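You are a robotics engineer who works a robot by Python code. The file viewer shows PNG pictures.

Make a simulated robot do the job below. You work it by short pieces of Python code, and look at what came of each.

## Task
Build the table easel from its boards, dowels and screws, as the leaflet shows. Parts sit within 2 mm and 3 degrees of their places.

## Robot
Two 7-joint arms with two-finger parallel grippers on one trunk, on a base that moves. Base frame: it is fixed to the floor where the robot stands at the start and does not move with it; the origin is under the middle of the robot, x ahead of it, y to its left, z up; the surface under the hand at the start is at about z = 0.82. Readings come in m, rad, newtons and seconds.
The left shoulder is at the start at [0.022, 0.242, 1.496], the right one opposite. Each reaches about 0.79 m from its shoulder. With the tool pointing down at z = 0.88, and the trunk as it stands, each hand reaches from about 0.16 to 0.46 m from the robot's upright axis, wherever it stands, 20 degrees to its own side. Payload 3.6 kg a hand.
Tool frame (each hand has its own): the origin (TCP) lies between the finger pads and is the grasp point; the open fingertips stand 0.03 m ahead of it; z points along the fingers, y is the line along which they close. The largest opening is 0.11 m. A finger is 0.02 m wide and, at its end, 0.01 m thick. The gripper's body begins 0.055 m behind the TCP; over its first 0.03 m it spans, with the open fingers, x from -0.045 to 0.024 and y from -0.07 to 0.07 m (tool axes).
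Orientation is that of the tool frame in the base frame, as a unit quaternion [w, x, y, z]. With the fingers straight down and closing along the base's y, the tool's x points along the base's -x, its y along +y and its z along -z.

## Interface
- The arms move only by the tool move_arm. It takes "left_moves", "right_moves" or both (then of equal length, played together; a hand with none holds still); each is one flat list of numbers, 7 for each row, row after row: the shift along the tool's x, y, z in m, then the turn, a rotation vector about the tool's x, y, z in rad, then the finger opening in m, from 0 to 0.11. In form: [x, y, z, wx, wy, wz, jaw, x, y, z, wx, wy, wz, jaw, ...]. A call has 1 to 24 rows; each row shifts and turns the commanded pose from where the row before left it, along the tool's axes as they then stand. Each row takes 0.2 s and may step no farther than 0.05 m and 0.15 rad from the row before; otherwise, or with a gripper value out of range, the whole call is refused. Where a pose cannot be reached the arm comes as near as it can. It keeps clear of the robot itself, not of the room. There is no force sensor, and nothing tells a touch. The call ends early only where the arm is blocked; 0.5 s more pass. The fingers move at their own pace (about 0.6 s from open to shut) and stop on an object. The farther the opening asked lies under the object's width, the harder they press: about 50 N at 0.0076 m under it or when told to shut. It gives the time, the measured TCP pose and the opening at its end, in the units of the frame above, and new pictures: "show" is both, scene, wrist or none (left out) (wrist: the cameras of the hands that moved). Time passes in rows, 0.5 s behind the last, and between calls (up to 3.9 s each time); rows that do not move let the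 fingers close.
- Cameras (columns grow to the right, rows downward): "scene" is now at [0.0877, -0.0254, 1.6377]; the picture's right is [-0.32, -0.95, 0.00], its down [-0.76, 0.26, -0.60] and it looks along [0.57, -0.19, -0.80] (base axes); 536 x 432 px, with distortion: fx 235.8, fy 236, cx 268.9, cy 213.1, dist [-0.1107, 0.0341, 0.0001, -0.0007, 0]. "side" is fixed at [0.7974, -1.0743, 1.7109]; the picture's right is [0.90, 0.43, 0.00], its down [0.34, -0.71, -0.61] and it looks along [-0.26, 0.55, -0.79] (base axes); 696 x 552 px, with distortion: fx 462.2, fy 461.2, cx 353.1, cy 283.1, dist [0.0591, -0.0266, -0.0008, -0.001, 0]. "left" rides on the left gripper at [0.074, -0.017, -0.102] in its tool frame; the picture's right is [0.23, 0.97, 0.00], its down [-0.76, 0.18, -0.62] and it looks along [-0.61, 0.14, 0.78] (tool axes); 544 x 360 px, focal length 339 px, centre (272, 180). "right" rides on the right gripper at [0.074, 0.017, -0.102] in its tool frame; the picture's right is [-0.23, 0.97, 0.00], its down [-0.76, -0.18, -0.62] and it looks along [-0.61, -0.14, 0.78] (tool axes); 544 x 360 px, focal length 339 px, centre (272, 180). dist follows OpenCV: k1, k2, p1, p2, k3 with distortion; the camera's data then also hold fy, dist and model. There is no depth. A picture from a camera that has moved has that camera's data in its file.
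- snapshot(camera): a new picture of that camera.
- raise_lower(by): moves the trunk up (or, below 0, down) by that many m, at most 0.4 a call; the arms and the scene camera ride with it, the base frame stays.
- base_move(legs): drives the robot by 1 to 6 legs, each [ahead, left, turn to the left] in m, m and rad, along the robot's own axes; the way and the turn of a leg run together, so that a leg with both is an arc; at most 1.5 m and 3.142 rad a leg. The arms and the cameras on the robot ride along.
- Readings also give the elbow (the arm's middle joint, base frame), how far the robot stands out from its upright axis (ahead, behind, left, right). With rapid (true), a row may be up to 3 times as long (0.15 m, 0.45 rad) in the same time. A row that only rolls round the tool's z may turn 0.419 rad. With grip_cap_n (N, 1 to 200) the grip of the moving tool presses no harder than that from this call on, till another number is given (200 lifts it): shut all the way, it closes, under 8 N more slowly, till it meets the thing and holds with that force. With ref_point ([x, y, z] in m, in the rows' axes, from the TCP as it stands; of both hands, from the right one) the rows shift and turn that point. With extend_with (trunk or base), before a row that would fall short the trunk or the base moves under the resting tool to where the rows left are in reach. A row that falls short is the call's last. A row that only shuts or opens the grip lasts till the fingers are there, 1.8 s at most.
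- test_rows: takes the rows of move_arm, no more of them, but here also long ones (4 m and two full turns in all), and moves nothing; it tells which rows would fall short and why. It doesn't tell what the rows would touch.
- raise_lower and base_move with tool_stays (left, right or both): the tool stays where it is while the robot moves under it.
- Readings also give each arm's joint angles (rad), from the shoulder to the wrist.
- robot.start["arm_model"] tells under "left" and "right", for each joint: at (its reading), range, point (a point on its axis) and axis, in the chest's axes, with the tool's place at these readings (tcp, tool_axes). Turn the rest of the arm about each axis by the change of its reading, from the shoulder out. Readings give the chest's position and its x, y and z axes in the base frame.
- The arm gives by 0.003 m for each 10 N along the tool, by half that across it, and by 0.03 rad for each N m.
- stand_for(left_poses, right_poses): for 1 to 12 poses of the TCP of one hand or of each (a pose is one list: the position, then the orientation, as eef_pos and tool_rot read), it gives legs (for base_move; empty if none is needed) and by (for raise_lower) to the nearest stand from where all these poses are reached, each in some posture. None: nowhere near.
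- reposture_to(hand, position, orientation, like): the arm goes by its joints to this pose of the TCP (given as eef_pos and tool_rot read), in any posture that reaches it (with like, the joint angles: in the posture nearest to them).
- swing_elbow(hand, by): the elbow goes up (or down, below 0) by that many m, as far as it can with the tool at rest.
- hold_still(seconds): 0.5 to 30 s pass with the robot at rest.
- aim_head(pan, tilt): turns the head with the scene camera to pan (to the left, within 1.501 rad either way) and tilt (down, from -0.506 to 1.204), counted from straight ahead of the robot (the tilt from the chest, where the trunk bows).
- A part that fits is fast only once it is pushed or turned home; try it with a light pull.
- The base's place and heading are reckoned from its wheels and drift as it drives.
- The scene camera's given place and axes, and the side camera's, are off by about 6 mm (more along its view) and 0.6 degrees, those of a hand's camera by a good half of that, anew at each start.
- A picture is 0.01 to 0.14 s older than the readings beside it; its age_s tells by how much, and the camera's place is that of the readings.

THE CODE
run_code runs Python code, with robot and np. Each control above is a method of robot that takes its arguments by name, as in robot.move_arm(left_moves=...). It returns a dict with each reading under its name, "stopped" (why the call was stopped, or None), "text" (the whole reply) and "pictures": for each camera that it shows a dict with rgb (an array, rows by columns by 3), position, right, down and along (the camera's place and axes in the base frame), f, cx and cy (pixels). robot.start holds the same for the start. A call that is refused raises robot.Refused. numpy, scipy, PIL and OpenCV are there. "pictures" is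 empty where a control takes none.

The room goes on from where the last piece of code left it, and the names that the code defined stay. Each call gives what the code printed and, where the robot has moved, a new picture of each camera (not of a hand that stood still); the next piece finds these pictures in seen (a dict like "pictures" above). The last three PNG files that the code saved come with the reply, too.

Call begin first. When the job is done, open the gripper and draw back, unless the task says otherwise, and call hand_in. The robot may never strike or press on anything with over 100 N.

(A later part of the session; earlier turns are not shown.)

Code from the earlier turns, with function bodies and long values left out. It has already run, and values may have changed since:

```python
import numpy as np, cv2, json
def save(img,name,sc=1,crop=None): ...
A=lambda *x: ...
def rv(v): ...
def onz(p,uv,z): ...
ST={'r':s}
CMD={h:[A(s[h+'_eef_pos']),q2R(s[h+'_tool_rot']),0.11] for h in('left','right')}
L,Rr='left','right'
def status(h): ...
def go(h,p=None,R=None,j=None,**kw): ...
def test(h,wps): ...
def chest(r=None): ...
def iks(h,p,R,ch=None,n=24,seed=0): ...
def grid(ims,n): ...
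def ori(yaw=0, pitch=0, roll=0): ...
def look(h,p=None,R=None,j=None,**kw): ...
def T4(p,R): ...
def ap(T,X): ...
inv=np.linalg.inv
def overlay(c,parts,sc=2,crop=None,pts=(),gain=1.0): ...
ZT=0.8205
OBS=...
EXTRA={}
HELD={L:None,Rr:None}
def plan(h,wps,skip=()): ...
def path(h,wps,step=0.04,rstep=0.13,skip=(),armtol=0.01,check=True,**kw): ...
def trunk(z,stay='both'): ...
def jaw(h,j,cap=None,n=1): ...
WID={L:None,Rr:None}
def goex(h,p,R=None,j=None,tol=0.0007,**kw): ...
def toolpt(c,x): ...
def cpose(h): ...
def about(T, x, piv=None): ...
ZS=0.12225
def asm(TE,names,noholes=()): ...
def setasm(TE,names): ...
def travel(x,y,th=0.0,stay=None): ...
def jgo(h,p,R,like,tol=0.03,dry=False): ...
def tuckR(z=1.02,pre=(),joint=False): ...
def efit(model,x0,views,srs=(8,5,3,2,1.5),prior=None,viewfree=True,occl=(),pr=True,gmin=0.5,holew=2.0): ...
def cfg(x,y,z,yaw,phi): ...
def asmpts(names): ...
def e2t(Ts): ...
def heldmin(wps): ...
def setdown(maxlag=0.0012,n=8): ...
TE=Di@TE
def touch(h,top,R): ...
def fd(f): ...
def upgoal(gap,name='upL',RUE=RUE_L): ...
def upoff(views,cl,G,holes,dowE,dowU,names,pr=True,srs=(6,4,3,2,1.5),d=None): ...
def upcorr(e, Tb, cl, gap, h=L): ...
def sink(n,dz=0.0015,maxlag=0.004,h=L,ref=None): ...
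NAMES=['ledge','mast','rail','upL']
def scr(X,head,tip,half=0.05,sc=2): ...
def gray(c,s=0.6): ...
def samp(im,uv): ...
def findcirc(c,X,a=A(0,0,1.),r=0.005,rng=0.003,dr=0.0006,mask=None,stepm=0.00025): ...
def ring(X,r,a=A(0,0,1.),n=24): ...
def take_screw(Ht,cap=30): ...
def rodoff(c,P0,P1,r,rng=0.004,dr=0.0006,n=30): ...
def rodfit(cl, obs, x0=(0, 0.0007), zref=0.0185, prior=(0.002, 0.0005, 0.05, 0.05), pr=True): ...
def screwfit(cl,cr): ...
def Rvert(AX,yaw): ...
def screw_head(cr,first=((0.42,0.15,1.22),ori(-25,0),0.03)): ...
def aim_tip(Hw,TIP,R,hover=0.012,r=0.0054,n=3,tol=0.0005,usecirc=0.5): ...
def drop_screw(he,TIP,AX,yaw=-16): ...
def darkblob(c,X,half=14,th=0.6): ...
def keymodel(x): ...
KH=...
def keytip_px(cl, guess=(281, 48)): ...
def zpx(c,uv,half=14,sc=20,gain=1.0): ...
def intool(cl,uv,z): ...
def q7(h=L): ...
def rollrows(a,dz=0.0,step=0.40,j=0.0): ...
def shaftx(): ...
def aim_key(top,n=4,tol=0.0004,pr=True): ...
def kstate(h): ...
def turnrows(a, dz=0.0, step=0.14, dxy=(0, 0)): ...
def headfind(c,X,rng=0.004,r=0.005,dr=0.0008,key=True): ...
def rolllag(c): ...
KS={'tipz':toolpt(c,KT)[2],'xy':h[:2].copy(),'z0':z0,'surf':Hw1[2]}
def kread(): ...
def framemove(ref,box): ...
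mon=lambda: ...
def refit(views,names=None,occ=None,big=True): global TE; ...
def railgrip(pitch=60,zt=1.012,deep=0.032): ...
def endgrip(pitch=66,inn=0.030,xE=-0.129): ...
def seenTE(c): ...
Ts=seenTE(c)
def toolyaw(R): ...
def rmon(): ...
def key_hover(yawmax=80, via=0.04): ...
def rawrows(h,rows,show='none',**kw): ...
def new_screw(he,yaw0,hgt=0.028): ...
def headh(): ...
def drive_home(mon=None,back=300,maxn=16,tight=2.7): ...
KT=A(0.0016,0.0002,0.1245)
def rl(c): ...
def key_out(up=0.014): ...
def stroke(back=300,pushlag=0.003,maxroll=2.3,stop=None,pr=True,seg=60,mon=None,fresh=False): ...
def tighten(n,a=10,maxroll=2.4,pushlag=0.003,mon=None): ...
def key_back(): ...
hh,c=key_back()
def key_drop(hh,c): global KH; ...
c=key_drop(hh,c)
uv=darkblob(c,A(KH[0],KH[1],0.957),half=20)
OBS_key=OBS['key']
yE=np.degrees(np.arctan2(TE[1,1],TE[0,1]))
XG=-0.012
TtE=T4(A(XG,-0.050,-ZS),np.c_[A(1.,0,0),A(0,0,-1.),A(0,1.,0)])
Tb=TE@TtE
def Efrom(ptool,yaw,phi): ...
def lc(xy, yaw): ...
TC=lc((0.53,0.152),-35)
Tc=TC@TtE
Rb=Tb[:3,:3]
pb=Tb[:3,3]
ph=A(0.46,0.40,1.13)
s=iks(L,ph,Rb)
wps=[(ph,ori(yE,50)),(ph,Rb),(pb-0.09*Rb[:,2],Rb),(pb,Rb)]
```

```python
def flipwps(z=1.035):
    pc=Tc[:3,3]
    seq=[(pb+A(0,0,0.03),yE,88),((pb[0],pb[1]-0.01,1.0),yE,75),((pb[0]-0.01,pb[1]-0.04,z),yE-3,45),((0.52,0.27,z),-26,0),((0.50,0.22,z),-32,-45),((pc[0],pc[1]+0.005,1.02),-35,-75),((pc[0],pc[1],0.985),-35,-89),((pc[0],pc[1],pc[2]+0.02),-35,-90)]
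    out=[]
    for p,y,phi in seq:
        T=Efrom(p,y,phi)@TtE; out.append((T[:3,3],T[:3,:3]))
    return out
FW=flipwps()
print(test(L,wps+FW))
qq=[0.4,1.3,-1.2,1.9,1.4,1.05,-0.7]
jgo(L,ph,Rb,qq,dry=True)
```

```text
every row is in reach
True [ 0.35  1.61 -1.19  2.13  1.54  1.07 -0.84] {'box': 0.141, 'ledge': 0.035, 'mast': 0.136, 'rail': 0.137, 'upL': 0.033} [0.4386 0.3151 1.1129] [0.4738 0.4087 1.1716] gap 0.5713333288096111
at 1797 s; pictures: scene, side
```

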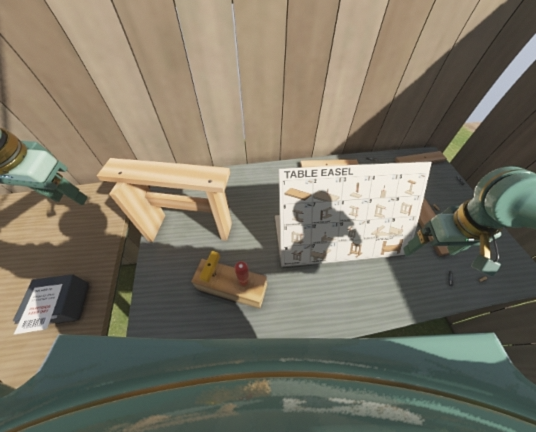

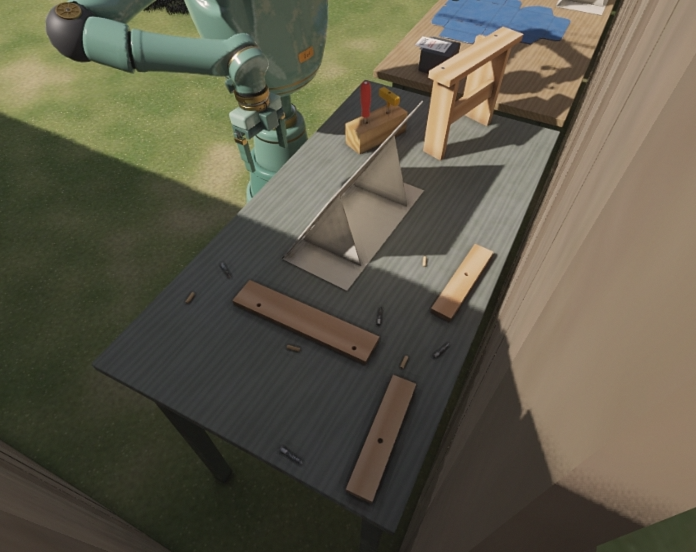

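```python
path(L,wps[:2],quiet=True); status(L)
print(test(L,wps[2:]+FW))
path(L,[(pb-0.10*Rb[:,2]+A(0,0,0.06),Rb),(pb-0.09*Rb[:,2],Rb)],quiet=True); status(L)
c=look(L); Ts=seenTE(c)
print('ledge grip point in tool',np.round(c['R'].T@(ap(Ts,TtE[:3,3])-c['P'])*1e3,1))
print(test(L,wps[3:]+FW))
save(overlay(c,asm(Ts,NAMES,('mast',)),sc=2),'a.png')
```

```text
left t 1799.5 p [0.4603 0.4002 1.1299] err mm [ 0.343   0.2045 -0.1   ] rot deg [-0.01  0.16  0.12] w 0.0498 q [ 1.77  1.62 -2.58  2.12 -1.06 -1.01  2.83]
left hand would fall short: row 1, 2, 4, 5, 6, 7, 8 (row 1: joint 7 at its end (1 is at the shoulder); short by 0.017 m and 0.0 rad; another posture of the arm reaches the last pose; with extend_with the robot looks for a place from which the rows are in reach)
Traceback (most recent call last):
  File "code187", line 3, in <module>
    path(L,[(pb-0.10*Rb[:,2]+A(0,0,0.06),Rb),(pb-0.09*Rb[:,2],Rb)],quiet=True); status(L)
    ~~~~^^^^^^^^^^^^^^^^^^^^^^^^^^^^^^^^^^^^^^^^^^^^^^^^^^^^^^^^^^^^^^^^^^^^^^
  File "code31", line 29, in path
    if 'every row' not in tx: raise RuntimeError(tx)
                              ^^^^^^^^^^^^^^^^^^^^^^
RuntimeError: left hand would fall short: row 2 (row 2: joint 7 at its end (1 is at the shoulder); short by 0.016 m and 0.0 rad; another posture of the arm reaches the last pose; with extend_with the robot looks for a place from which the rows are in reach)
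at 1800 s; pictures: scene, left, side
```

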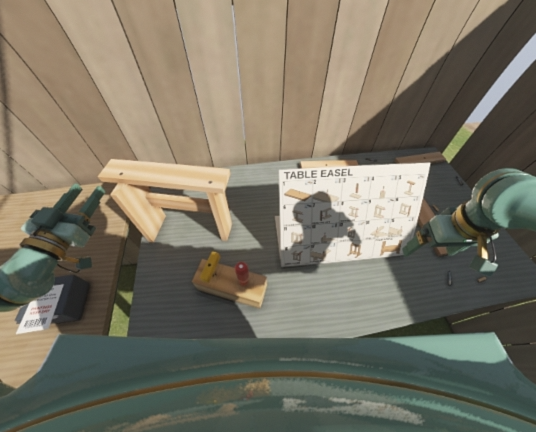

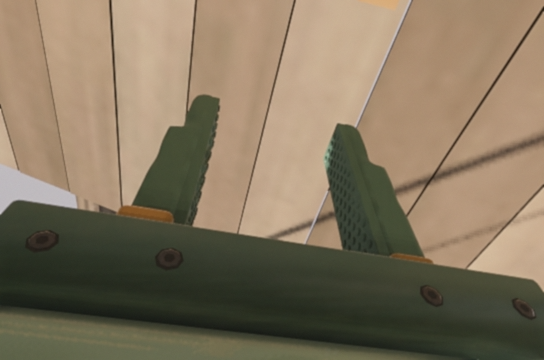

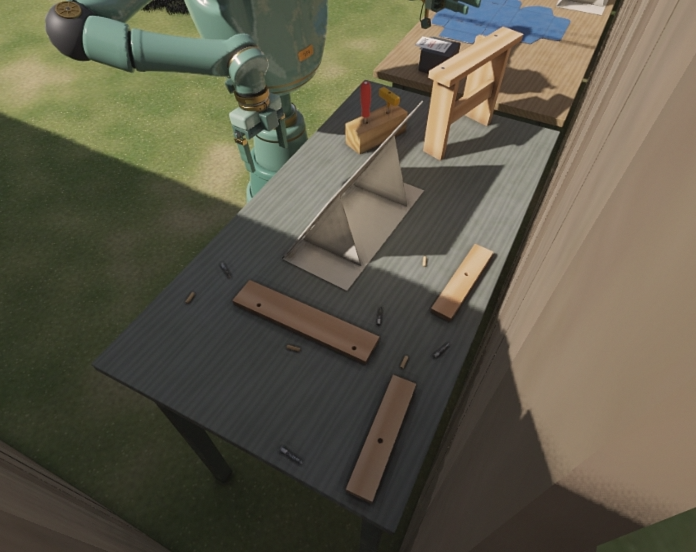

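```python
go(L,(0.44,0.42,1.20),quiet=True); status(L)
p2=A(0.45,0.40,1.17)
s=iks(L,p2,Rb); print([(round(a,2),np.round(q,2).tolist()) for a,q in s[:8]])
for like in ([0.4,1.6,-1.2,2.2,1.5,1.1,-0.8],[1.0,1.6,-1.8,2.2,1.7,1.05,-0.8]):
    jgo(L,p2,Rb,like,dry=True)
```

```text
left t 1800.4 p [0.4399 0.4191 1.1992] err mm [-0.1207 -0.8671 -0.8   ] rot deg [0.1  0.31 0.2 ] w 0.0498 q [ 1.6   1.92 -2.15  2.3  -1.13 -0.62  2.67]
[(0.27, [-0.48, 1.94, -0.51, 2.25, 1.55, 1.42, -0.85]), (0.27, [-0.13, 1.79, -0.75, 2.25, 1.58, 1.21, -0.85]), (0.27, [0.14, 1.75, -0.98, 2.25, 1.6, 1.12, -0.85]), (0.27, [0.25, 1.74, -1.07, 2.25, 1.6, 1.1, -0.85]), (0.27, [0.42, 1.72, -1.22, 2.25, 1.61, 1.06, -0.86]), (0.27, [-0.47, 0.5, 0.52, 2.25, -2.03, 0.42, 2.54]), (0.27, [-0.69, 0.84, 0.44, 2.25, -0.42, -0.13, 1.38]), (0.27, [-0.75, 0.92, 0.43, 2.25, -0.91, -0.21, 1.96])]
True [ 0.4   1.73 -1.2   2.25  1.61  1.06 -0.86] {'ledge': 0.087, 'upL': 0.113} [0.3668 0.3237 1.0973] [0.45   0.4228 1.2003] gap 0.5602046044592381
True [ 1.03  1.72 -1.77  2.25  1.63  0.95 -0.86] {'ledge': 0.082, 'upL': 0.113} [0.3752 0.3248 1.0976] [0.45   0.4214 1.2003] gap 0.5621268919373006
at 1800 s; pictures: scene, left, side
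```

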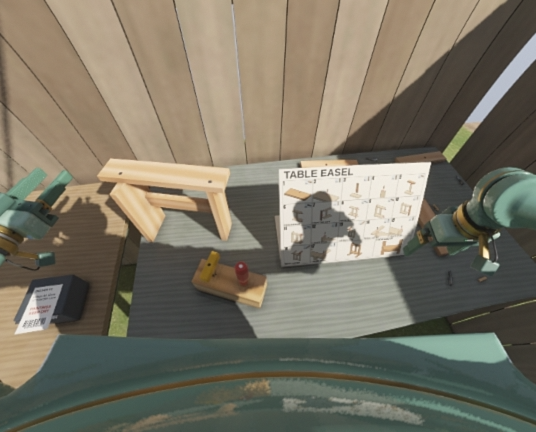

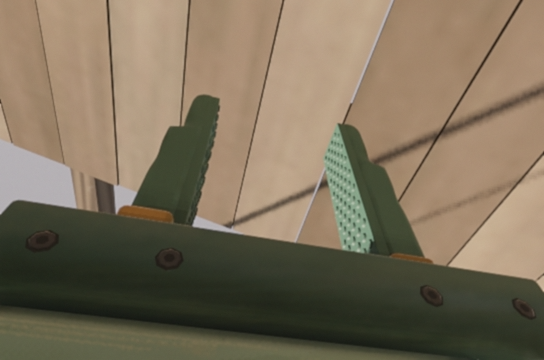

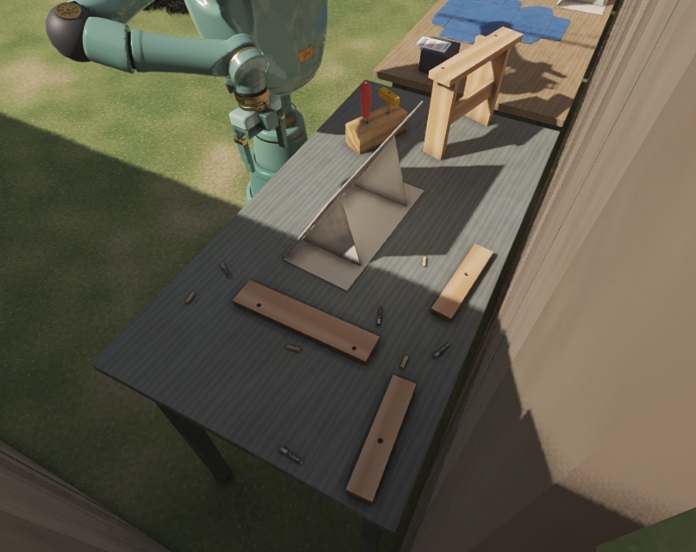

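```python
jgo(L,p2,Rb,[0.7,1.65,-1.5,2.2,1.6,1.0,-0.85]); status(L)
w2=[(pb-0.10*Rb[:,2]+A(0,0,0.08),Rb,0.05),(pb-0.09*Rb[:,2],Rb)]
plan(L,w2+[(pb,Rb)]); print(test(L,w2+[(pb,Rb)]+FW))
path(L,w2,quiet=True); status(L)
c=look(L); Ts=seenTE(c)
print('ledge grip point in tool',np.round(c['R'].T@(ap(Ts,TtE[:3,3])-c['P'])*1e3,1))
print(test(L,[(pb,Rb)]+FW))
save(overlay(c,asm(Ts,NAMES,('mast',)),sc=2),'a.png')
```

```text
left t 1804.3 p [0.4505 0.3998 1.1702] err mm [ 0.519  -0.2053  0.2   ] rot deg [-0.06 -0.08 -0.05] w 0.0498 q [ 0.8   1.7  -1.57  2.24  1.61  1.   -0.86]
left t 1804.3 p [0.4505 0.3998 1.1702] err mm [ 0.519  -0.2053  0.2   ] rot deg [-0.06 -0.08 -0.05] w 0.0498 q [ 0.8   1.7  -1.57  2.24  1.61  1.   -0.86]
hand {'table': 0.026, 'ledge': 0.016, 'mast': 0.011} arm {'box': 0.04} q [ 0.74  0.96 -1.71  1.29  1.38  1.17 -0.61] True | every row is in reach
every row is in reach
left t 1806.2 p [0.4681 0.3937 0.9559] err mm [ 0.5527 -0.522  -0.0389] rot deg [-0.07 -0.16 -0.2 ] w 0.0498 q [ 0.55  1.13 -1.65  1.51  1.25  1.34 -0.73]
fit n 201 med px 0.4 in 0.72 x [-0.27  1.32 -1.58 -4.92] sd [0.57 0.15 0.37 1.88]
ledge grip point in tool [ 1.8  1.8 89.5]
every row is in reach
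at 1807 s; pictures: scene, left, side, a.png
```

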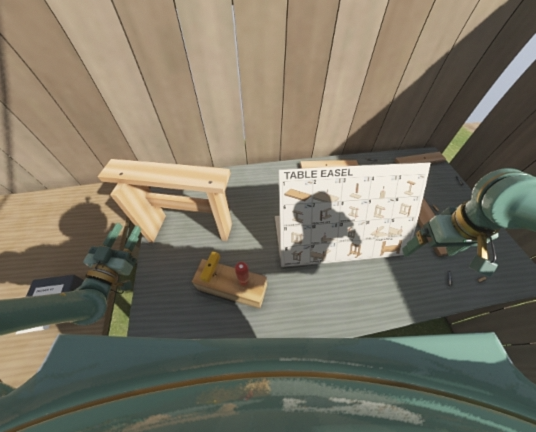

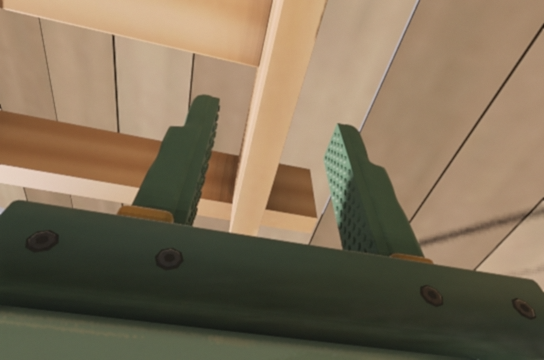

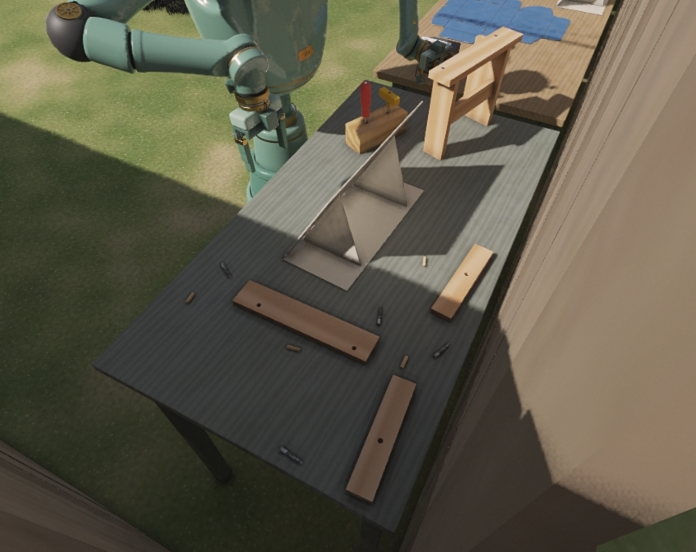

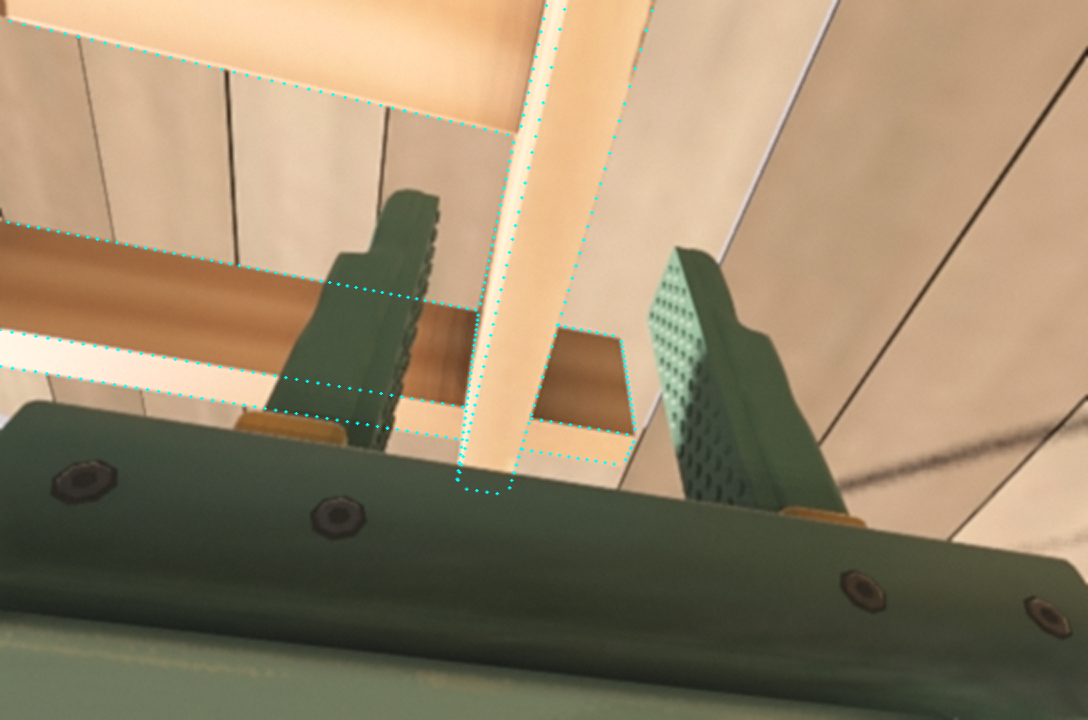

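```python
c=look(L,pb+Rb@A(0,0.001,0),Rb,step=0.02)
jaw(L,0.0,cap=8); jaw(L,0.0,cap=200,n=3); WID[L]=ST['r']['left_width']; print('width',WID[L])
c0=look(L)
Ts=seenTE(c0); GE=inv(T4(c0['P'],c0['R']))@Ts
print(np.round(inv(GE),4))
EXTRA.clear()
HELD[L]=ap(GE,asmpts(NAMES))
go(L,CMD[L][0]+A(0,0,0.025),step=0.006,quiet=True,skip=('table',))
c1=look(L); status(L)
def inhandE(c):
    T0=T4(c['P'],c['R'])@GE
    def m(x): return asm(about(T0,x,c['P']),NAMES,('mast',))
    x=efit(m,np.zeros(6),[c],srs=(8,5,3,2),prior=(1,1,2,40,40,20),viewfree=False)
    return about(T0,x,c['P'])
Tn=inhandE(c1); print('lowest points mm',np.round(np.sort(ap(Tn,asmpts(NAMES))[:,2]-ZT)[[0,5,20]]*1e3,1), 'axis Z tilt deg',np.degrees(Tn[2,2]))
```

```text
width 0.0181
fit n 66 med px 0.16 in 0.86 x [ 0.52  1.31 -1.8  -5.21] sd [0.33 0.09 0.13 2.15]
[[ 1.     -0.0001  0.0002 -0.0138]
 [-0.0002 -0.0057  1.     -0.0508]
 [-0.0001 -1.     -0.0057 -0.1218]
 [ 0.      0.      0.      1.    ]]
left t 1815.2 p [0.5546 0.3684 0.9792] err mm [ 1.1518  1.205  -1.6155] rot deg [ 0.2  -0.04  0.04] w 0.0181 q [ 0.72  1.04 -1.62  1.41  1.4   1.1  -0.65]
fit n 69 med px 0.13 in 0.78 x [ -0.34  -0.05  -0.36   8.9  -14.72   0.25] sd [ 0.44  0.12  0.36  2.08 10.32  2.21]
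lowest points mm [18.7 18.9 22. ] axis Z tilt deg -0.8658987761114103
at 1815 s; pictures: scene, left, side
```

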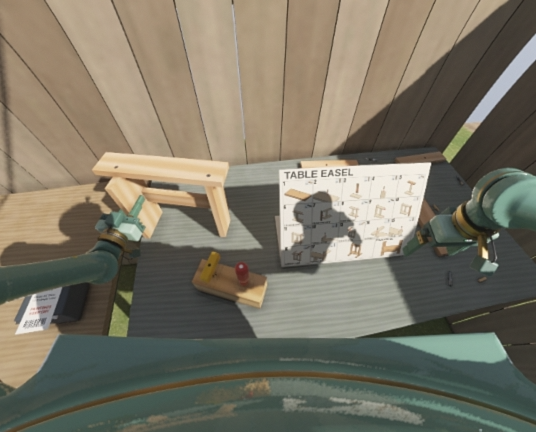

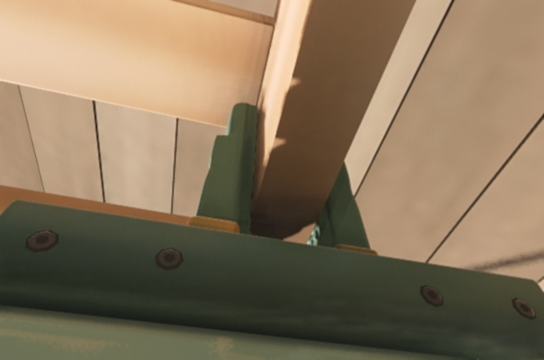

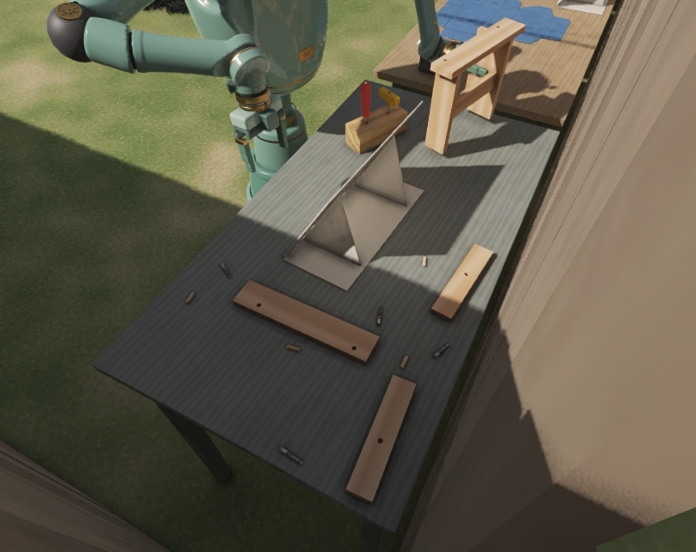

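```python
plan(L,FW); print('held min',heldmin(FW))
path(L,FW[:4],step=0.015,rstep=0.06,quiet=True)
c1=look(L); status(L)
Tn=inhandE(c1); print(np.round(inv(T4(c1['P'],c1['R']))@Tn@inv(GE),4))
```

```text
hand {'key': 0.016} arm {'holder': 0.053, 'key': 0.055} q [ 0.72  0.83 -1.68  1.58  1.39  1.05  2.23] True | every row is in reach
held min 0.021772438543052886
left t 1822.6 p [0.5203 0.2695 1.0357] err mm [ 0.2952 -0.4821  0.7   ] rot deg [ 0.25  0.06 -0.04] w 0.0181 q [ 0.79  1.09 -1.63  1.78  1.56  1.03  0.62]
fit n 76 med px 0.46 in 0.66 x [ 0.02  0.15  0.3  12.45 -1.03  2.86] sd [0.57 0.29 0.17 3.52 2.67 9.38]
[[ 0.9999 -0.0116 -0.0029 -0.0001]
 [ 0.0116  0.9999  0.0045 -0.0003]
 [ 0.0028 -0.0046  1.     -0.0001]
 [ 0.      0.      0.      1.    ]]
at 1823 s; pictures: scene, left, side
```

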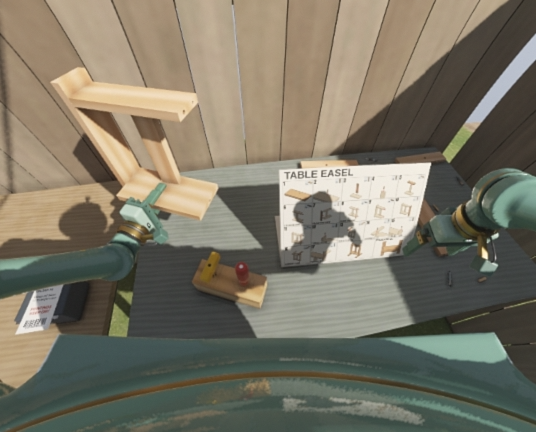

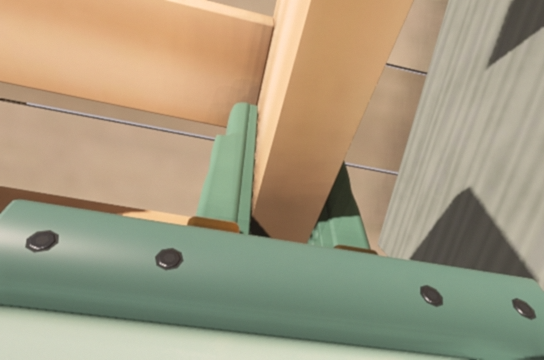

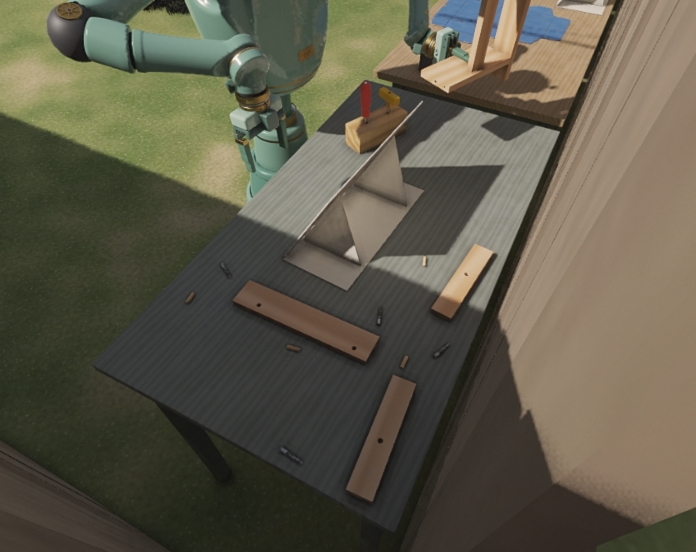

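```python
TC=lc((0.542,0.156),-35); Tc=TC@TtE
FW=flipwps()
plan(L,FW[4:]+[(Tc[:3,3],Tc[:3,:3])],skip=('table',))
path(L,FW[4:],step=0.015,rstep=0.06,quiet=True)
c1=look(L); status(L)
Tn=inhandE(c1); Pn=ap(Tn,asmpts(NAMES))
cs=np.array([[-0.14,y,z] for y in (-0.045,0.023) for z in (-0.183,0.158)])
print('upright corners above table',np.round((ap(Tn,cs)[:,2]-ZT)*1e3,1)); print(np.round(ap(Tn,cs),3))
save(overlay(c1,asm(Tn,NAMES,('mast',)),sc=2),'a.png')
```

```text
hand {'holder': 0.011, 'key': 0.025} arm {'holder': 0.044} q [ 0.73  0.78 -1.71  1.45  1.34  1.07  2.32] True | every row is in reach
left t 1830.2 p [0.502  0.1859 0.9687] err mm [0.9134 1.202  0.2   ] rot deg [ 0.2  -0.15  0.11] w 0.0181 q [ 0.74  0.82 -1.68  1.54  1.39  1.03  2.27]
fit n 66 med px 0.13 in 0.91 x [-0.31  0.36  1.19  2.1  15.04  0.2 ] sd [0.32 0.36 0.48 8.04 7.59 2.45]
upright corners above table [23.5 22.6 22.5 21.6]
[[0.469 0.132 0.844]
 [0.663 0.413 0.843]
 [0.525 0.094 0.843]
 [0.719 0.375 0.842]]
at 1830 s; pictures: scene, left, side, a.png
```

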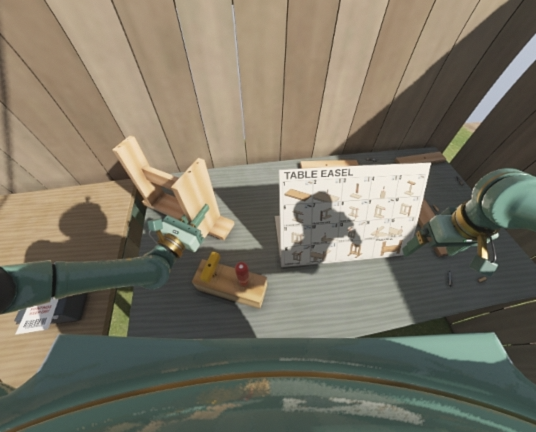

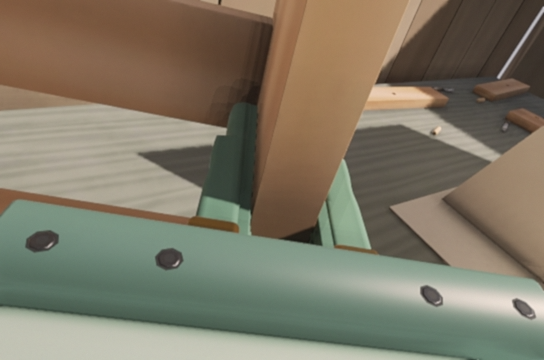

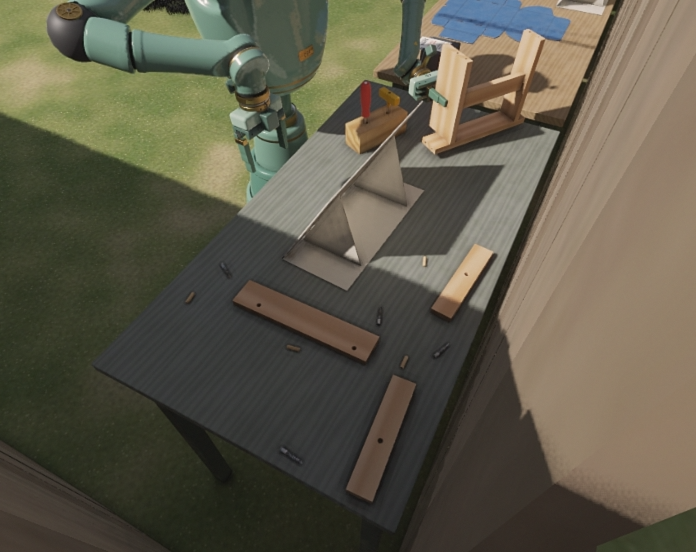

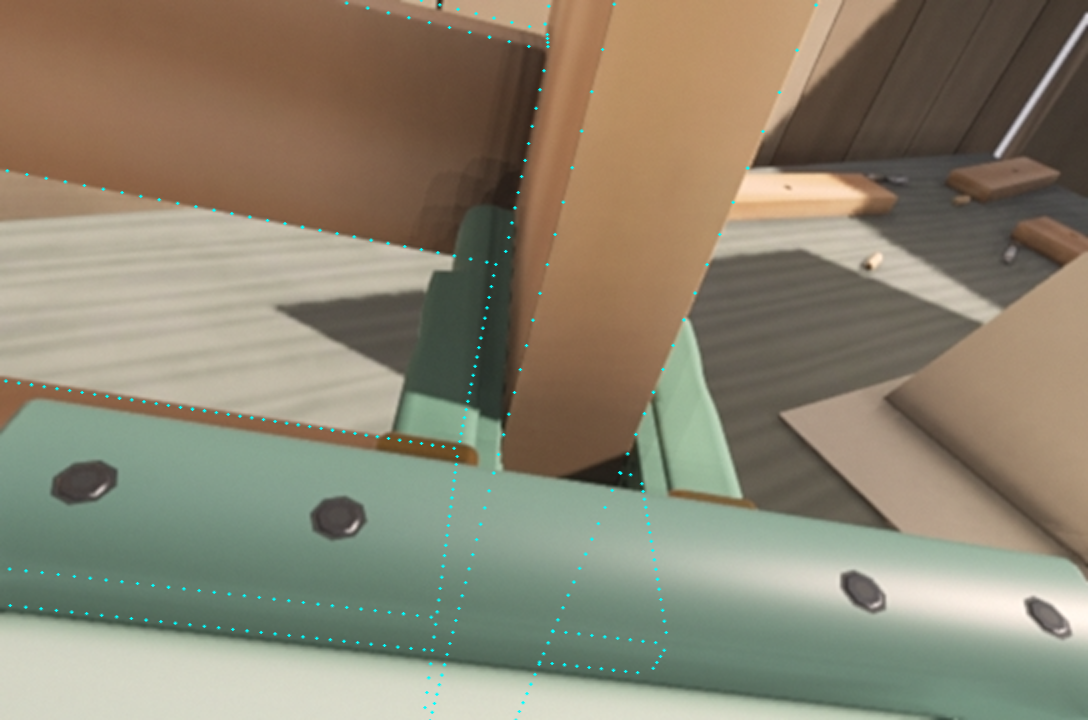

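```python
def set_down(first,maxlag=0.0016,n=10,h=L):
    c=look(h); z0=c['P'][2]-CMD[h][0][2]; p0=c['P'][2]; log=[]
    kw=dict(quiet=True,check=False,skip=('table',),show='wrist')
    go(h,CMD[h][0]-A(0,0,first),step=0.006,**kw)
    for i in range(n):
        c=cpose(h); lag=c['P'][2]-CMD[h][0][2]-z0; log.append((round((p0-c['P'][2])*1e3,1),round(lag*1e3,1)))
        if lag>maxlag: break
        go(h,CMD[h][0]-A(0,0,0.0015),**kw)
    print('(sunk, lag)',[(float(a),float(b)) for a,b in log]); return lag
lag=set_down(0.016)
go(L,CMD[L][0]+A(0,0,lag*0.7),quiet=True,check=False,skip=('table',))
jaw(L,0.045); WID[L]=0; HELD[L]=None
c=look(L); TE=inhandE(c); TE[2,3]=ZT+0.14; print(TE)
setasm(TE,NAMES)
path(L,[(CMD[L][0]+A(0,0,0.08)-0.01*CMD[L][1][:,2],None),(CMD[L][0]+A(0,0,0.20)-0.04*CMD[L][1][:,2],None)],quiet=True,step=0.025); status(L)
```

```text
(sunk, lag) [(16.6, -0.6), (16.8, 0.7), (18.8, 0.2), (21.6, -1.1), (21.3, 0.7), (22.7, 0.8), (22.7, 2.3)]
fit n 68 med px 0.13 in 0.85 x [ 0.19  0.61  2.75 10.01  6.07 -0.75] sd [0.32 0.35 0.51 7.94 7.66 2.34]
[[ 0.0069  0.8208  0.5712  0.6128]
 [-0.0095 -0.5711  0.8208  0.2558]
 [ 0.9999 -0.0111  0.0038  0.9605]
 [ 0.      0.      0.      1.    ]]
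left t 1840.1 p [0.4681 0.2065 1.1461] err mm [-0.2258 -1.0769  1.0094] rot deg [-0.13  0.13  0.03] w 0.0449 q [ 0.95  1.23 -1.62  2.22  1.87  0.89  1.89]
at 1840 s; pictures: scene, left, side
```

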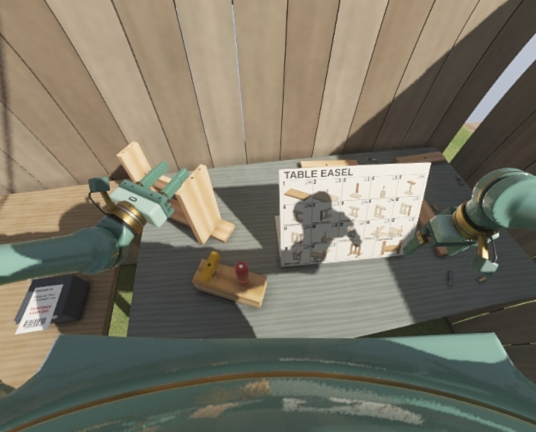

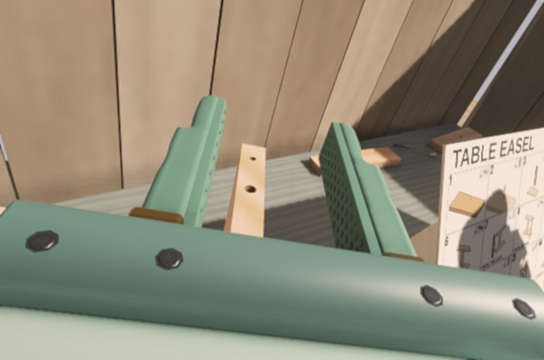

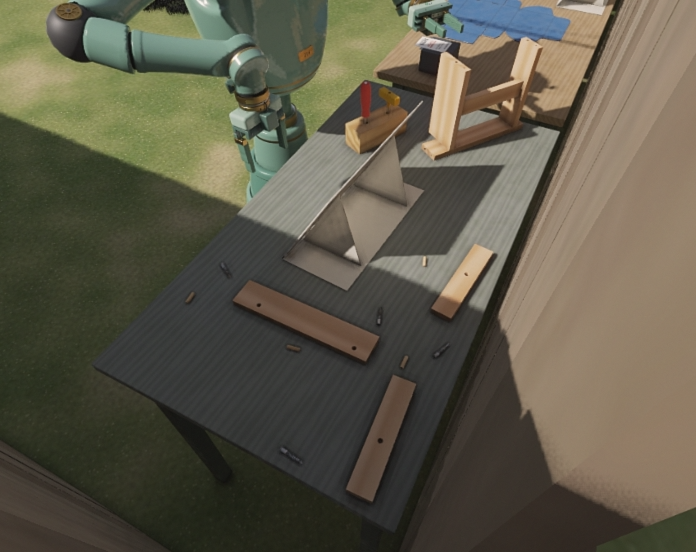

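```python
w=[((0.45,0.24,1.18),ori(145,-50)),((0.44,0.26,1.18),ori(145,0)),((0.44,0.26,1.18),ori(55,0)),((0.46,0.26,1.19),ori(-35,0))]
plan(L,w)
path(L,w[:2],quiet=True); status(L)
print(test(L,w[2:]))
```

```text
hand {} arm {} q [ 1.01  0.8  -1.22  2.45  2.84  2.6  -2.98] False | left hand would fall short: row 1, 2, 3, 4, 5, 6 (row 1: joint 5 at its end (1 is at the shoulder); short by 0.018 m and 0.244 rad; another posture of the arm reaches the last pose; with extend_with the robot looks for a place from which the rows are in reach)
Traceback (most recent call last):
  File "code194", line 3, in <module>
    path(L,w[:2],quiet=True); status(L)
    ~~~~^^^^^^^^^^^^^^^^^^^^
  File "code31", line 29, in path
    if 'every row' not in tx: raise RuntimeError(tx)
                              ^^^^^^^^^^^^^^^^^^^^^^
RuntimeError: left hand would fall short: row 1, 2 (row 1: joint 5 at its end (1 is at the shoulder); short by 0.018 m and 0.244 rad; another posture of the arm reaches the last pose; with extend_with the robot looks for a place from which the rows are in reach)
at 1840 s; pictures: scene, side
```

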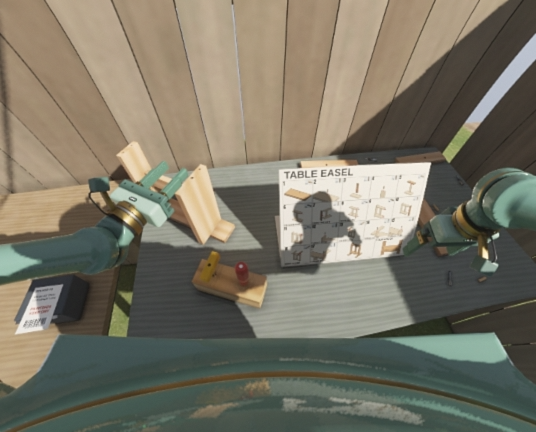

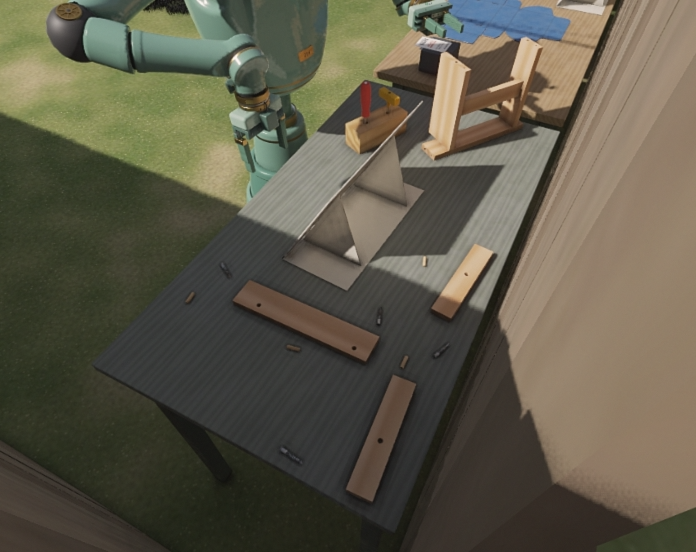

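```python
go(L,(0.46,0.26,1.21),quiet=True); status(L)
jgo(L,A(0.43,0.27,1.21),ori(10,0),[1.9,0.9,-1.8,2.0,2.2,-1.6,1.7],dry=True)
jgo(L,A(0.43,0.27,1.21),ori(10,0),[1.9,0.9,-1.8,2.0,2.2,-1.6,1.7])
V=[look(L,(0.50,0.28,1.22),ori(-35,-4),j=0.11),look(L,(0.47,0.20,1.20),ori(-35,-4))]
refit(V); print(TE); status(L)
```

```text
left t 1841.2 p [0.4587 0.2594 1.2104] err mm [-1.2574 -0.6433  0.4   ] rot deg [-0.02  0.18 -0.23] w 0.0449 q [ 1.03  1.5  -1.55  2.37  1.97  0.71  2.03]
True [ 2.03  1.03 -1.91  2.03  2.34 -1.81  1.87] {'red': 0.149, 'ledge': 0.084} [0.3988 0.1587 1.1706] [0.4593 0.27   1.2103] gap 0.41754203742733026
left t 1844.3 p [0.4295 0.2701 1.2097] err mm [-0.4524  0.1259 -0.3   ] rot deg [ 0.01 -0.11  0.12] w 0.0449 q [ 2.02  1.03 -1.89  2.03  2.34 -1.82  1.89]
frame moved [ 1.4 -0.3 -4.5]
fit n 1386 med px 0.34 in 0.75 x [-0.79  0.46  0.46 -7.29 -4.6  -2.68] sd [0.39 0.4  0.28 1.05 0.97 1.14]
[[ 0.0023  0.8167  0.5771  0.6134]
 [-0.0022 -0.5771  0.8167  0.256 ]
 [ 1.     -0.0031  0.0005  0.961 ]
 [ 0.      0.      0.      1.    ]]
left t 1848.1 p [0.4705 0.1989 1.201 ] err mm [ 0.4502 -1.0564  1.    ] rot deg [ 0.11 -0.1  -0.06] w 0.11 q [ 1.85  0.75 -1.76  1.75  2.39 -1.92  1.17]
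at 1848 s; pictures: scene, left, side, s.png
```

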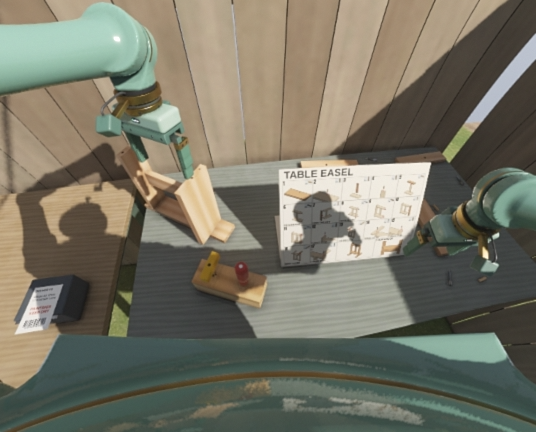

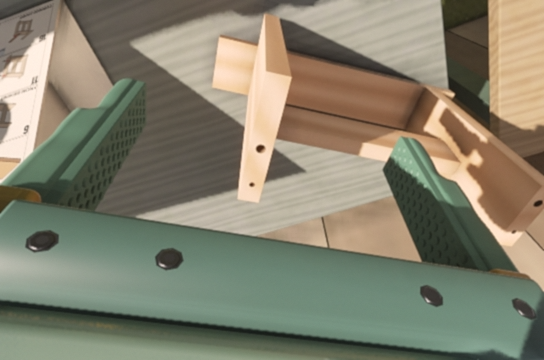

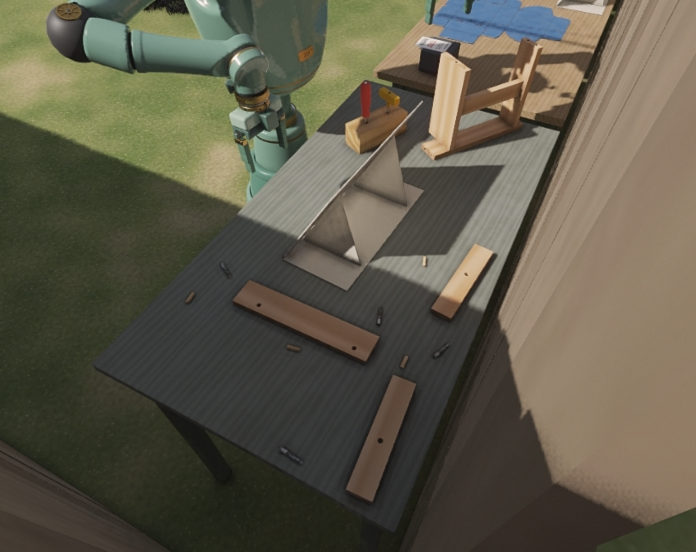

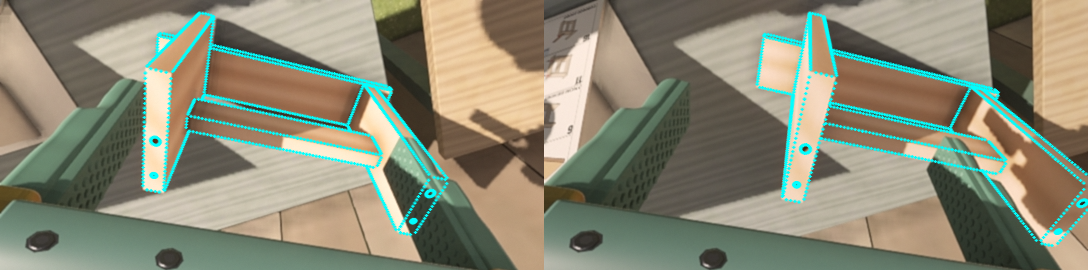

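```python
def level(T,phi,z):
    y=np.degrees(np.arctan2(T[1,1],T[0,1])); return cfg(T[0,3],T[1,3],z,y,phi)
TE=level(TE,-90,ZT+0.14); refit(V,big=False); print(TE)
yE=np.degrees(np.arctan2(TE[1,1],TE[0,1]))
Rt=ori(yE,0); pt_=ap(TE,A(0.122-0.026,-0.0165,-ZS))-Rt@A(0,0.0007,0)
c=goex(L,pt_+A(0,0,0.075),Rt,j=0.05)
c=look(L,CMD[L][0]-A(0,0,0.075),step=0.02)
print('in tool',np.round(c['R'].T@(ap(TE,A(0.096,-0.0165,-ZS))-c['P'])*1e3,1))
jaw(L,0.0,cap=8); jaw(L,0.0,cap=200,n=3); WID[L]=ST['r']['left_width']; print('width',WID[L])
c0=look(L); GE=inv(T4(c0['P'],c0['R']))@TE
EXTRA.clear(); HELD[L]=ap(GE,asmpts(NAMES))
go(L,CMD[L][0]+A(0,0,0.016),step=0.005,quiet=True,skip=('table',))
c1=look(L); Tn=inhandE(c1); print('corners',np.round((ap(Tn,cs)[:,2]-ZT)*1e3,1))
TC=lc((0.522,0.124),-17); Tt=TC@inv(GE)
plan(L,[(Tt[:3,3]+A(0,0,0.016),Tt[:3,:3])])
```

```text
fit n 1387 med px 0.3 in 0.74 x [ 0.14 -0.35  0.6  -1.21  0.14 -0.31] sd [0.39 0.4  0.28 1.03 0.97 1.13]
[[ 0.0001  0.8165  0.5773  0.6136]
 [ 0.0012 -0.5773  0.8165  0.2556]
 [ 1.      0.0006 -0.0011  0.9611]
 [ 0.      0.      0.      1.    ]]
in tool [0.8 0.7 0.2]
width 0.018
fit n 177 med px 0.39 in 0.56 x [-1.42  0.23  0.43 -4.5  -4.01 -0.16] sd [0.49 0.16 0.71 1.12 1.83 1.33]
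corners [16.5 15.2 16.8 15.5]
hand {} arm {} q [ 1.55  0.52 -1.76  1.51  2.01 -1.61  1.36] True | every row is in reach
at 1858 s; pictures: scene, left, side, s.png
```

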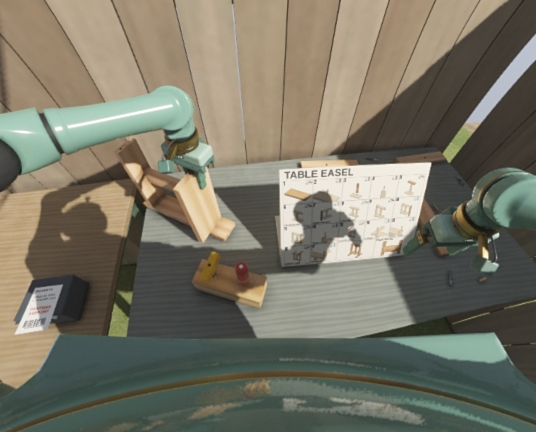

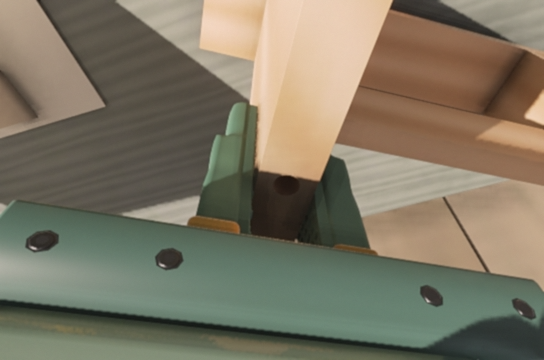

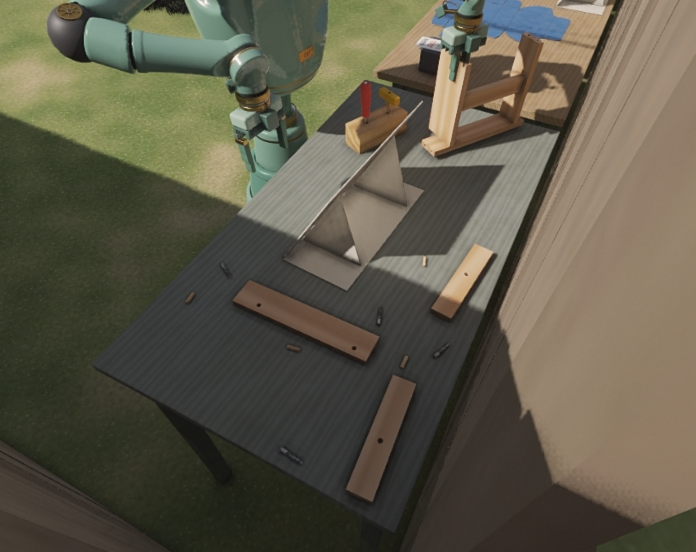

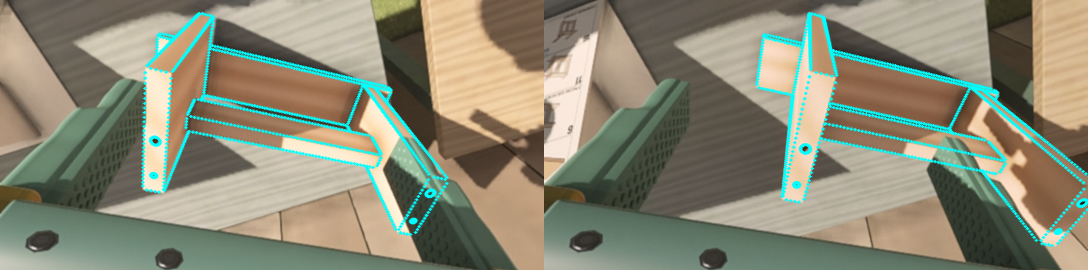

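```python
go(L,Tt[:3,3]+A(0,0,0.016),Tt[:3,:3],step=0.012,rstep=0.04,quiet=True)
lag=set_down(0.010)
go(L,CMD[L][0]+A(0,0,lag*0.7),quiet=True,check=False,skip=('table',))
c=look(L); TE=level(T4(c['P'],c['R'])@GE,-90,ZT+0.14)
jaw(L,0.05); WID[L]=0; HELD[L]=None; setasm(TE,NAMES)
go(L,CMD[L][0]+A(0,0,0.10),step=0.025,quiet=True)
V=[look(L,(0.47,0.18,1.19),ori(-17,-2),j=0.11),look(L,(0.50,0.30,1.19),ori(-17,-2)),look(L,(0.43,0.27,1.16),ori(-17,12)),look(L,(0.60,0.18,1.19),ori(40,-12))]
refit(V); print(TE)
def freefit(V,names,ref=0,srs=(4,3,2,1.5)):
    oth=[n for i,n in enumerate(names) if i!=ref]
    def m(x):
        T=about(TE,x[:6]); M=asm(T,names,('mast',)); out=[]; k=6
        for i,(Tp,d,hs) in enumerate(M):
            if i!=ref:
                y=x[k:k+6]; k+=6
                Tp=T4(Tp[:3,3]+T[:3,:3]@y[:3]*1e-3,T[:3,:3]@rv(y[3:]*1e-3)@T[:3,:3].T@Tp[:3,:3])
            out.append((Tp,d,hs))
        return out
    x=efit(m,np.zeros(6+6*len(oth)),V,srs=srs,prior=(2,2,1,5,5,6)+(2,2,2,30,30,60)*len(oth),pr=False)
    print('inliers',round(efit.inl,2))
    for i,n in enumerate(oth): print(n,'shift mm (E)',np.round(x[6+6*i:9+6*i],1),'turn deg',np.round(np.degrees(x[9+6*i:12+6*i]*1e-3),2))
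    return m(x)
M=freefit(V,NAMES)
save(grid([overlay(v,M,sc=2,crop=(60,0,544,260)) for v in V],2),'a.png')
```

```text
(sunk, lag) [(9.6, 0.4), (11.2, 0.3), (13.6, -0.6), (14.9, -0.4), (14.9, 1.1), (16.2, 1.3), (16.2, 2.8)]
frame moved [-0.2 -0.3  1.4]
fit n 1947 med px 0.28 in 0.75 x [-0.36 -0.1   0.94 -0.78 -0.09 -1.08] sd [0.28 0.3  0.23 0.88 0.78 0.9 ]
[[-0.0001  0.9583  0.2859  0.5567]
 [ 0.0008 -0.2859  0.9583  0.2406]
 [ 1.      0.0003 -0.0007  0.9614]
 [ 0.      0.      0.      1.    ]]
inliers 0.85
mast shift mm (E) [-0.5  0.6  0.5] turn deg [ 0.01 -0.04  2.15]
rail shift mm (E) [ 0.1 -0.3  0.2] turn deg [-0.14 -0.27  0.24]
upL shift mm (E) [1.  0.  0.3] turn deg [ 0.14  0.23 -0.65]
at 1877 s; pictures: scene, left, side, a.png
```

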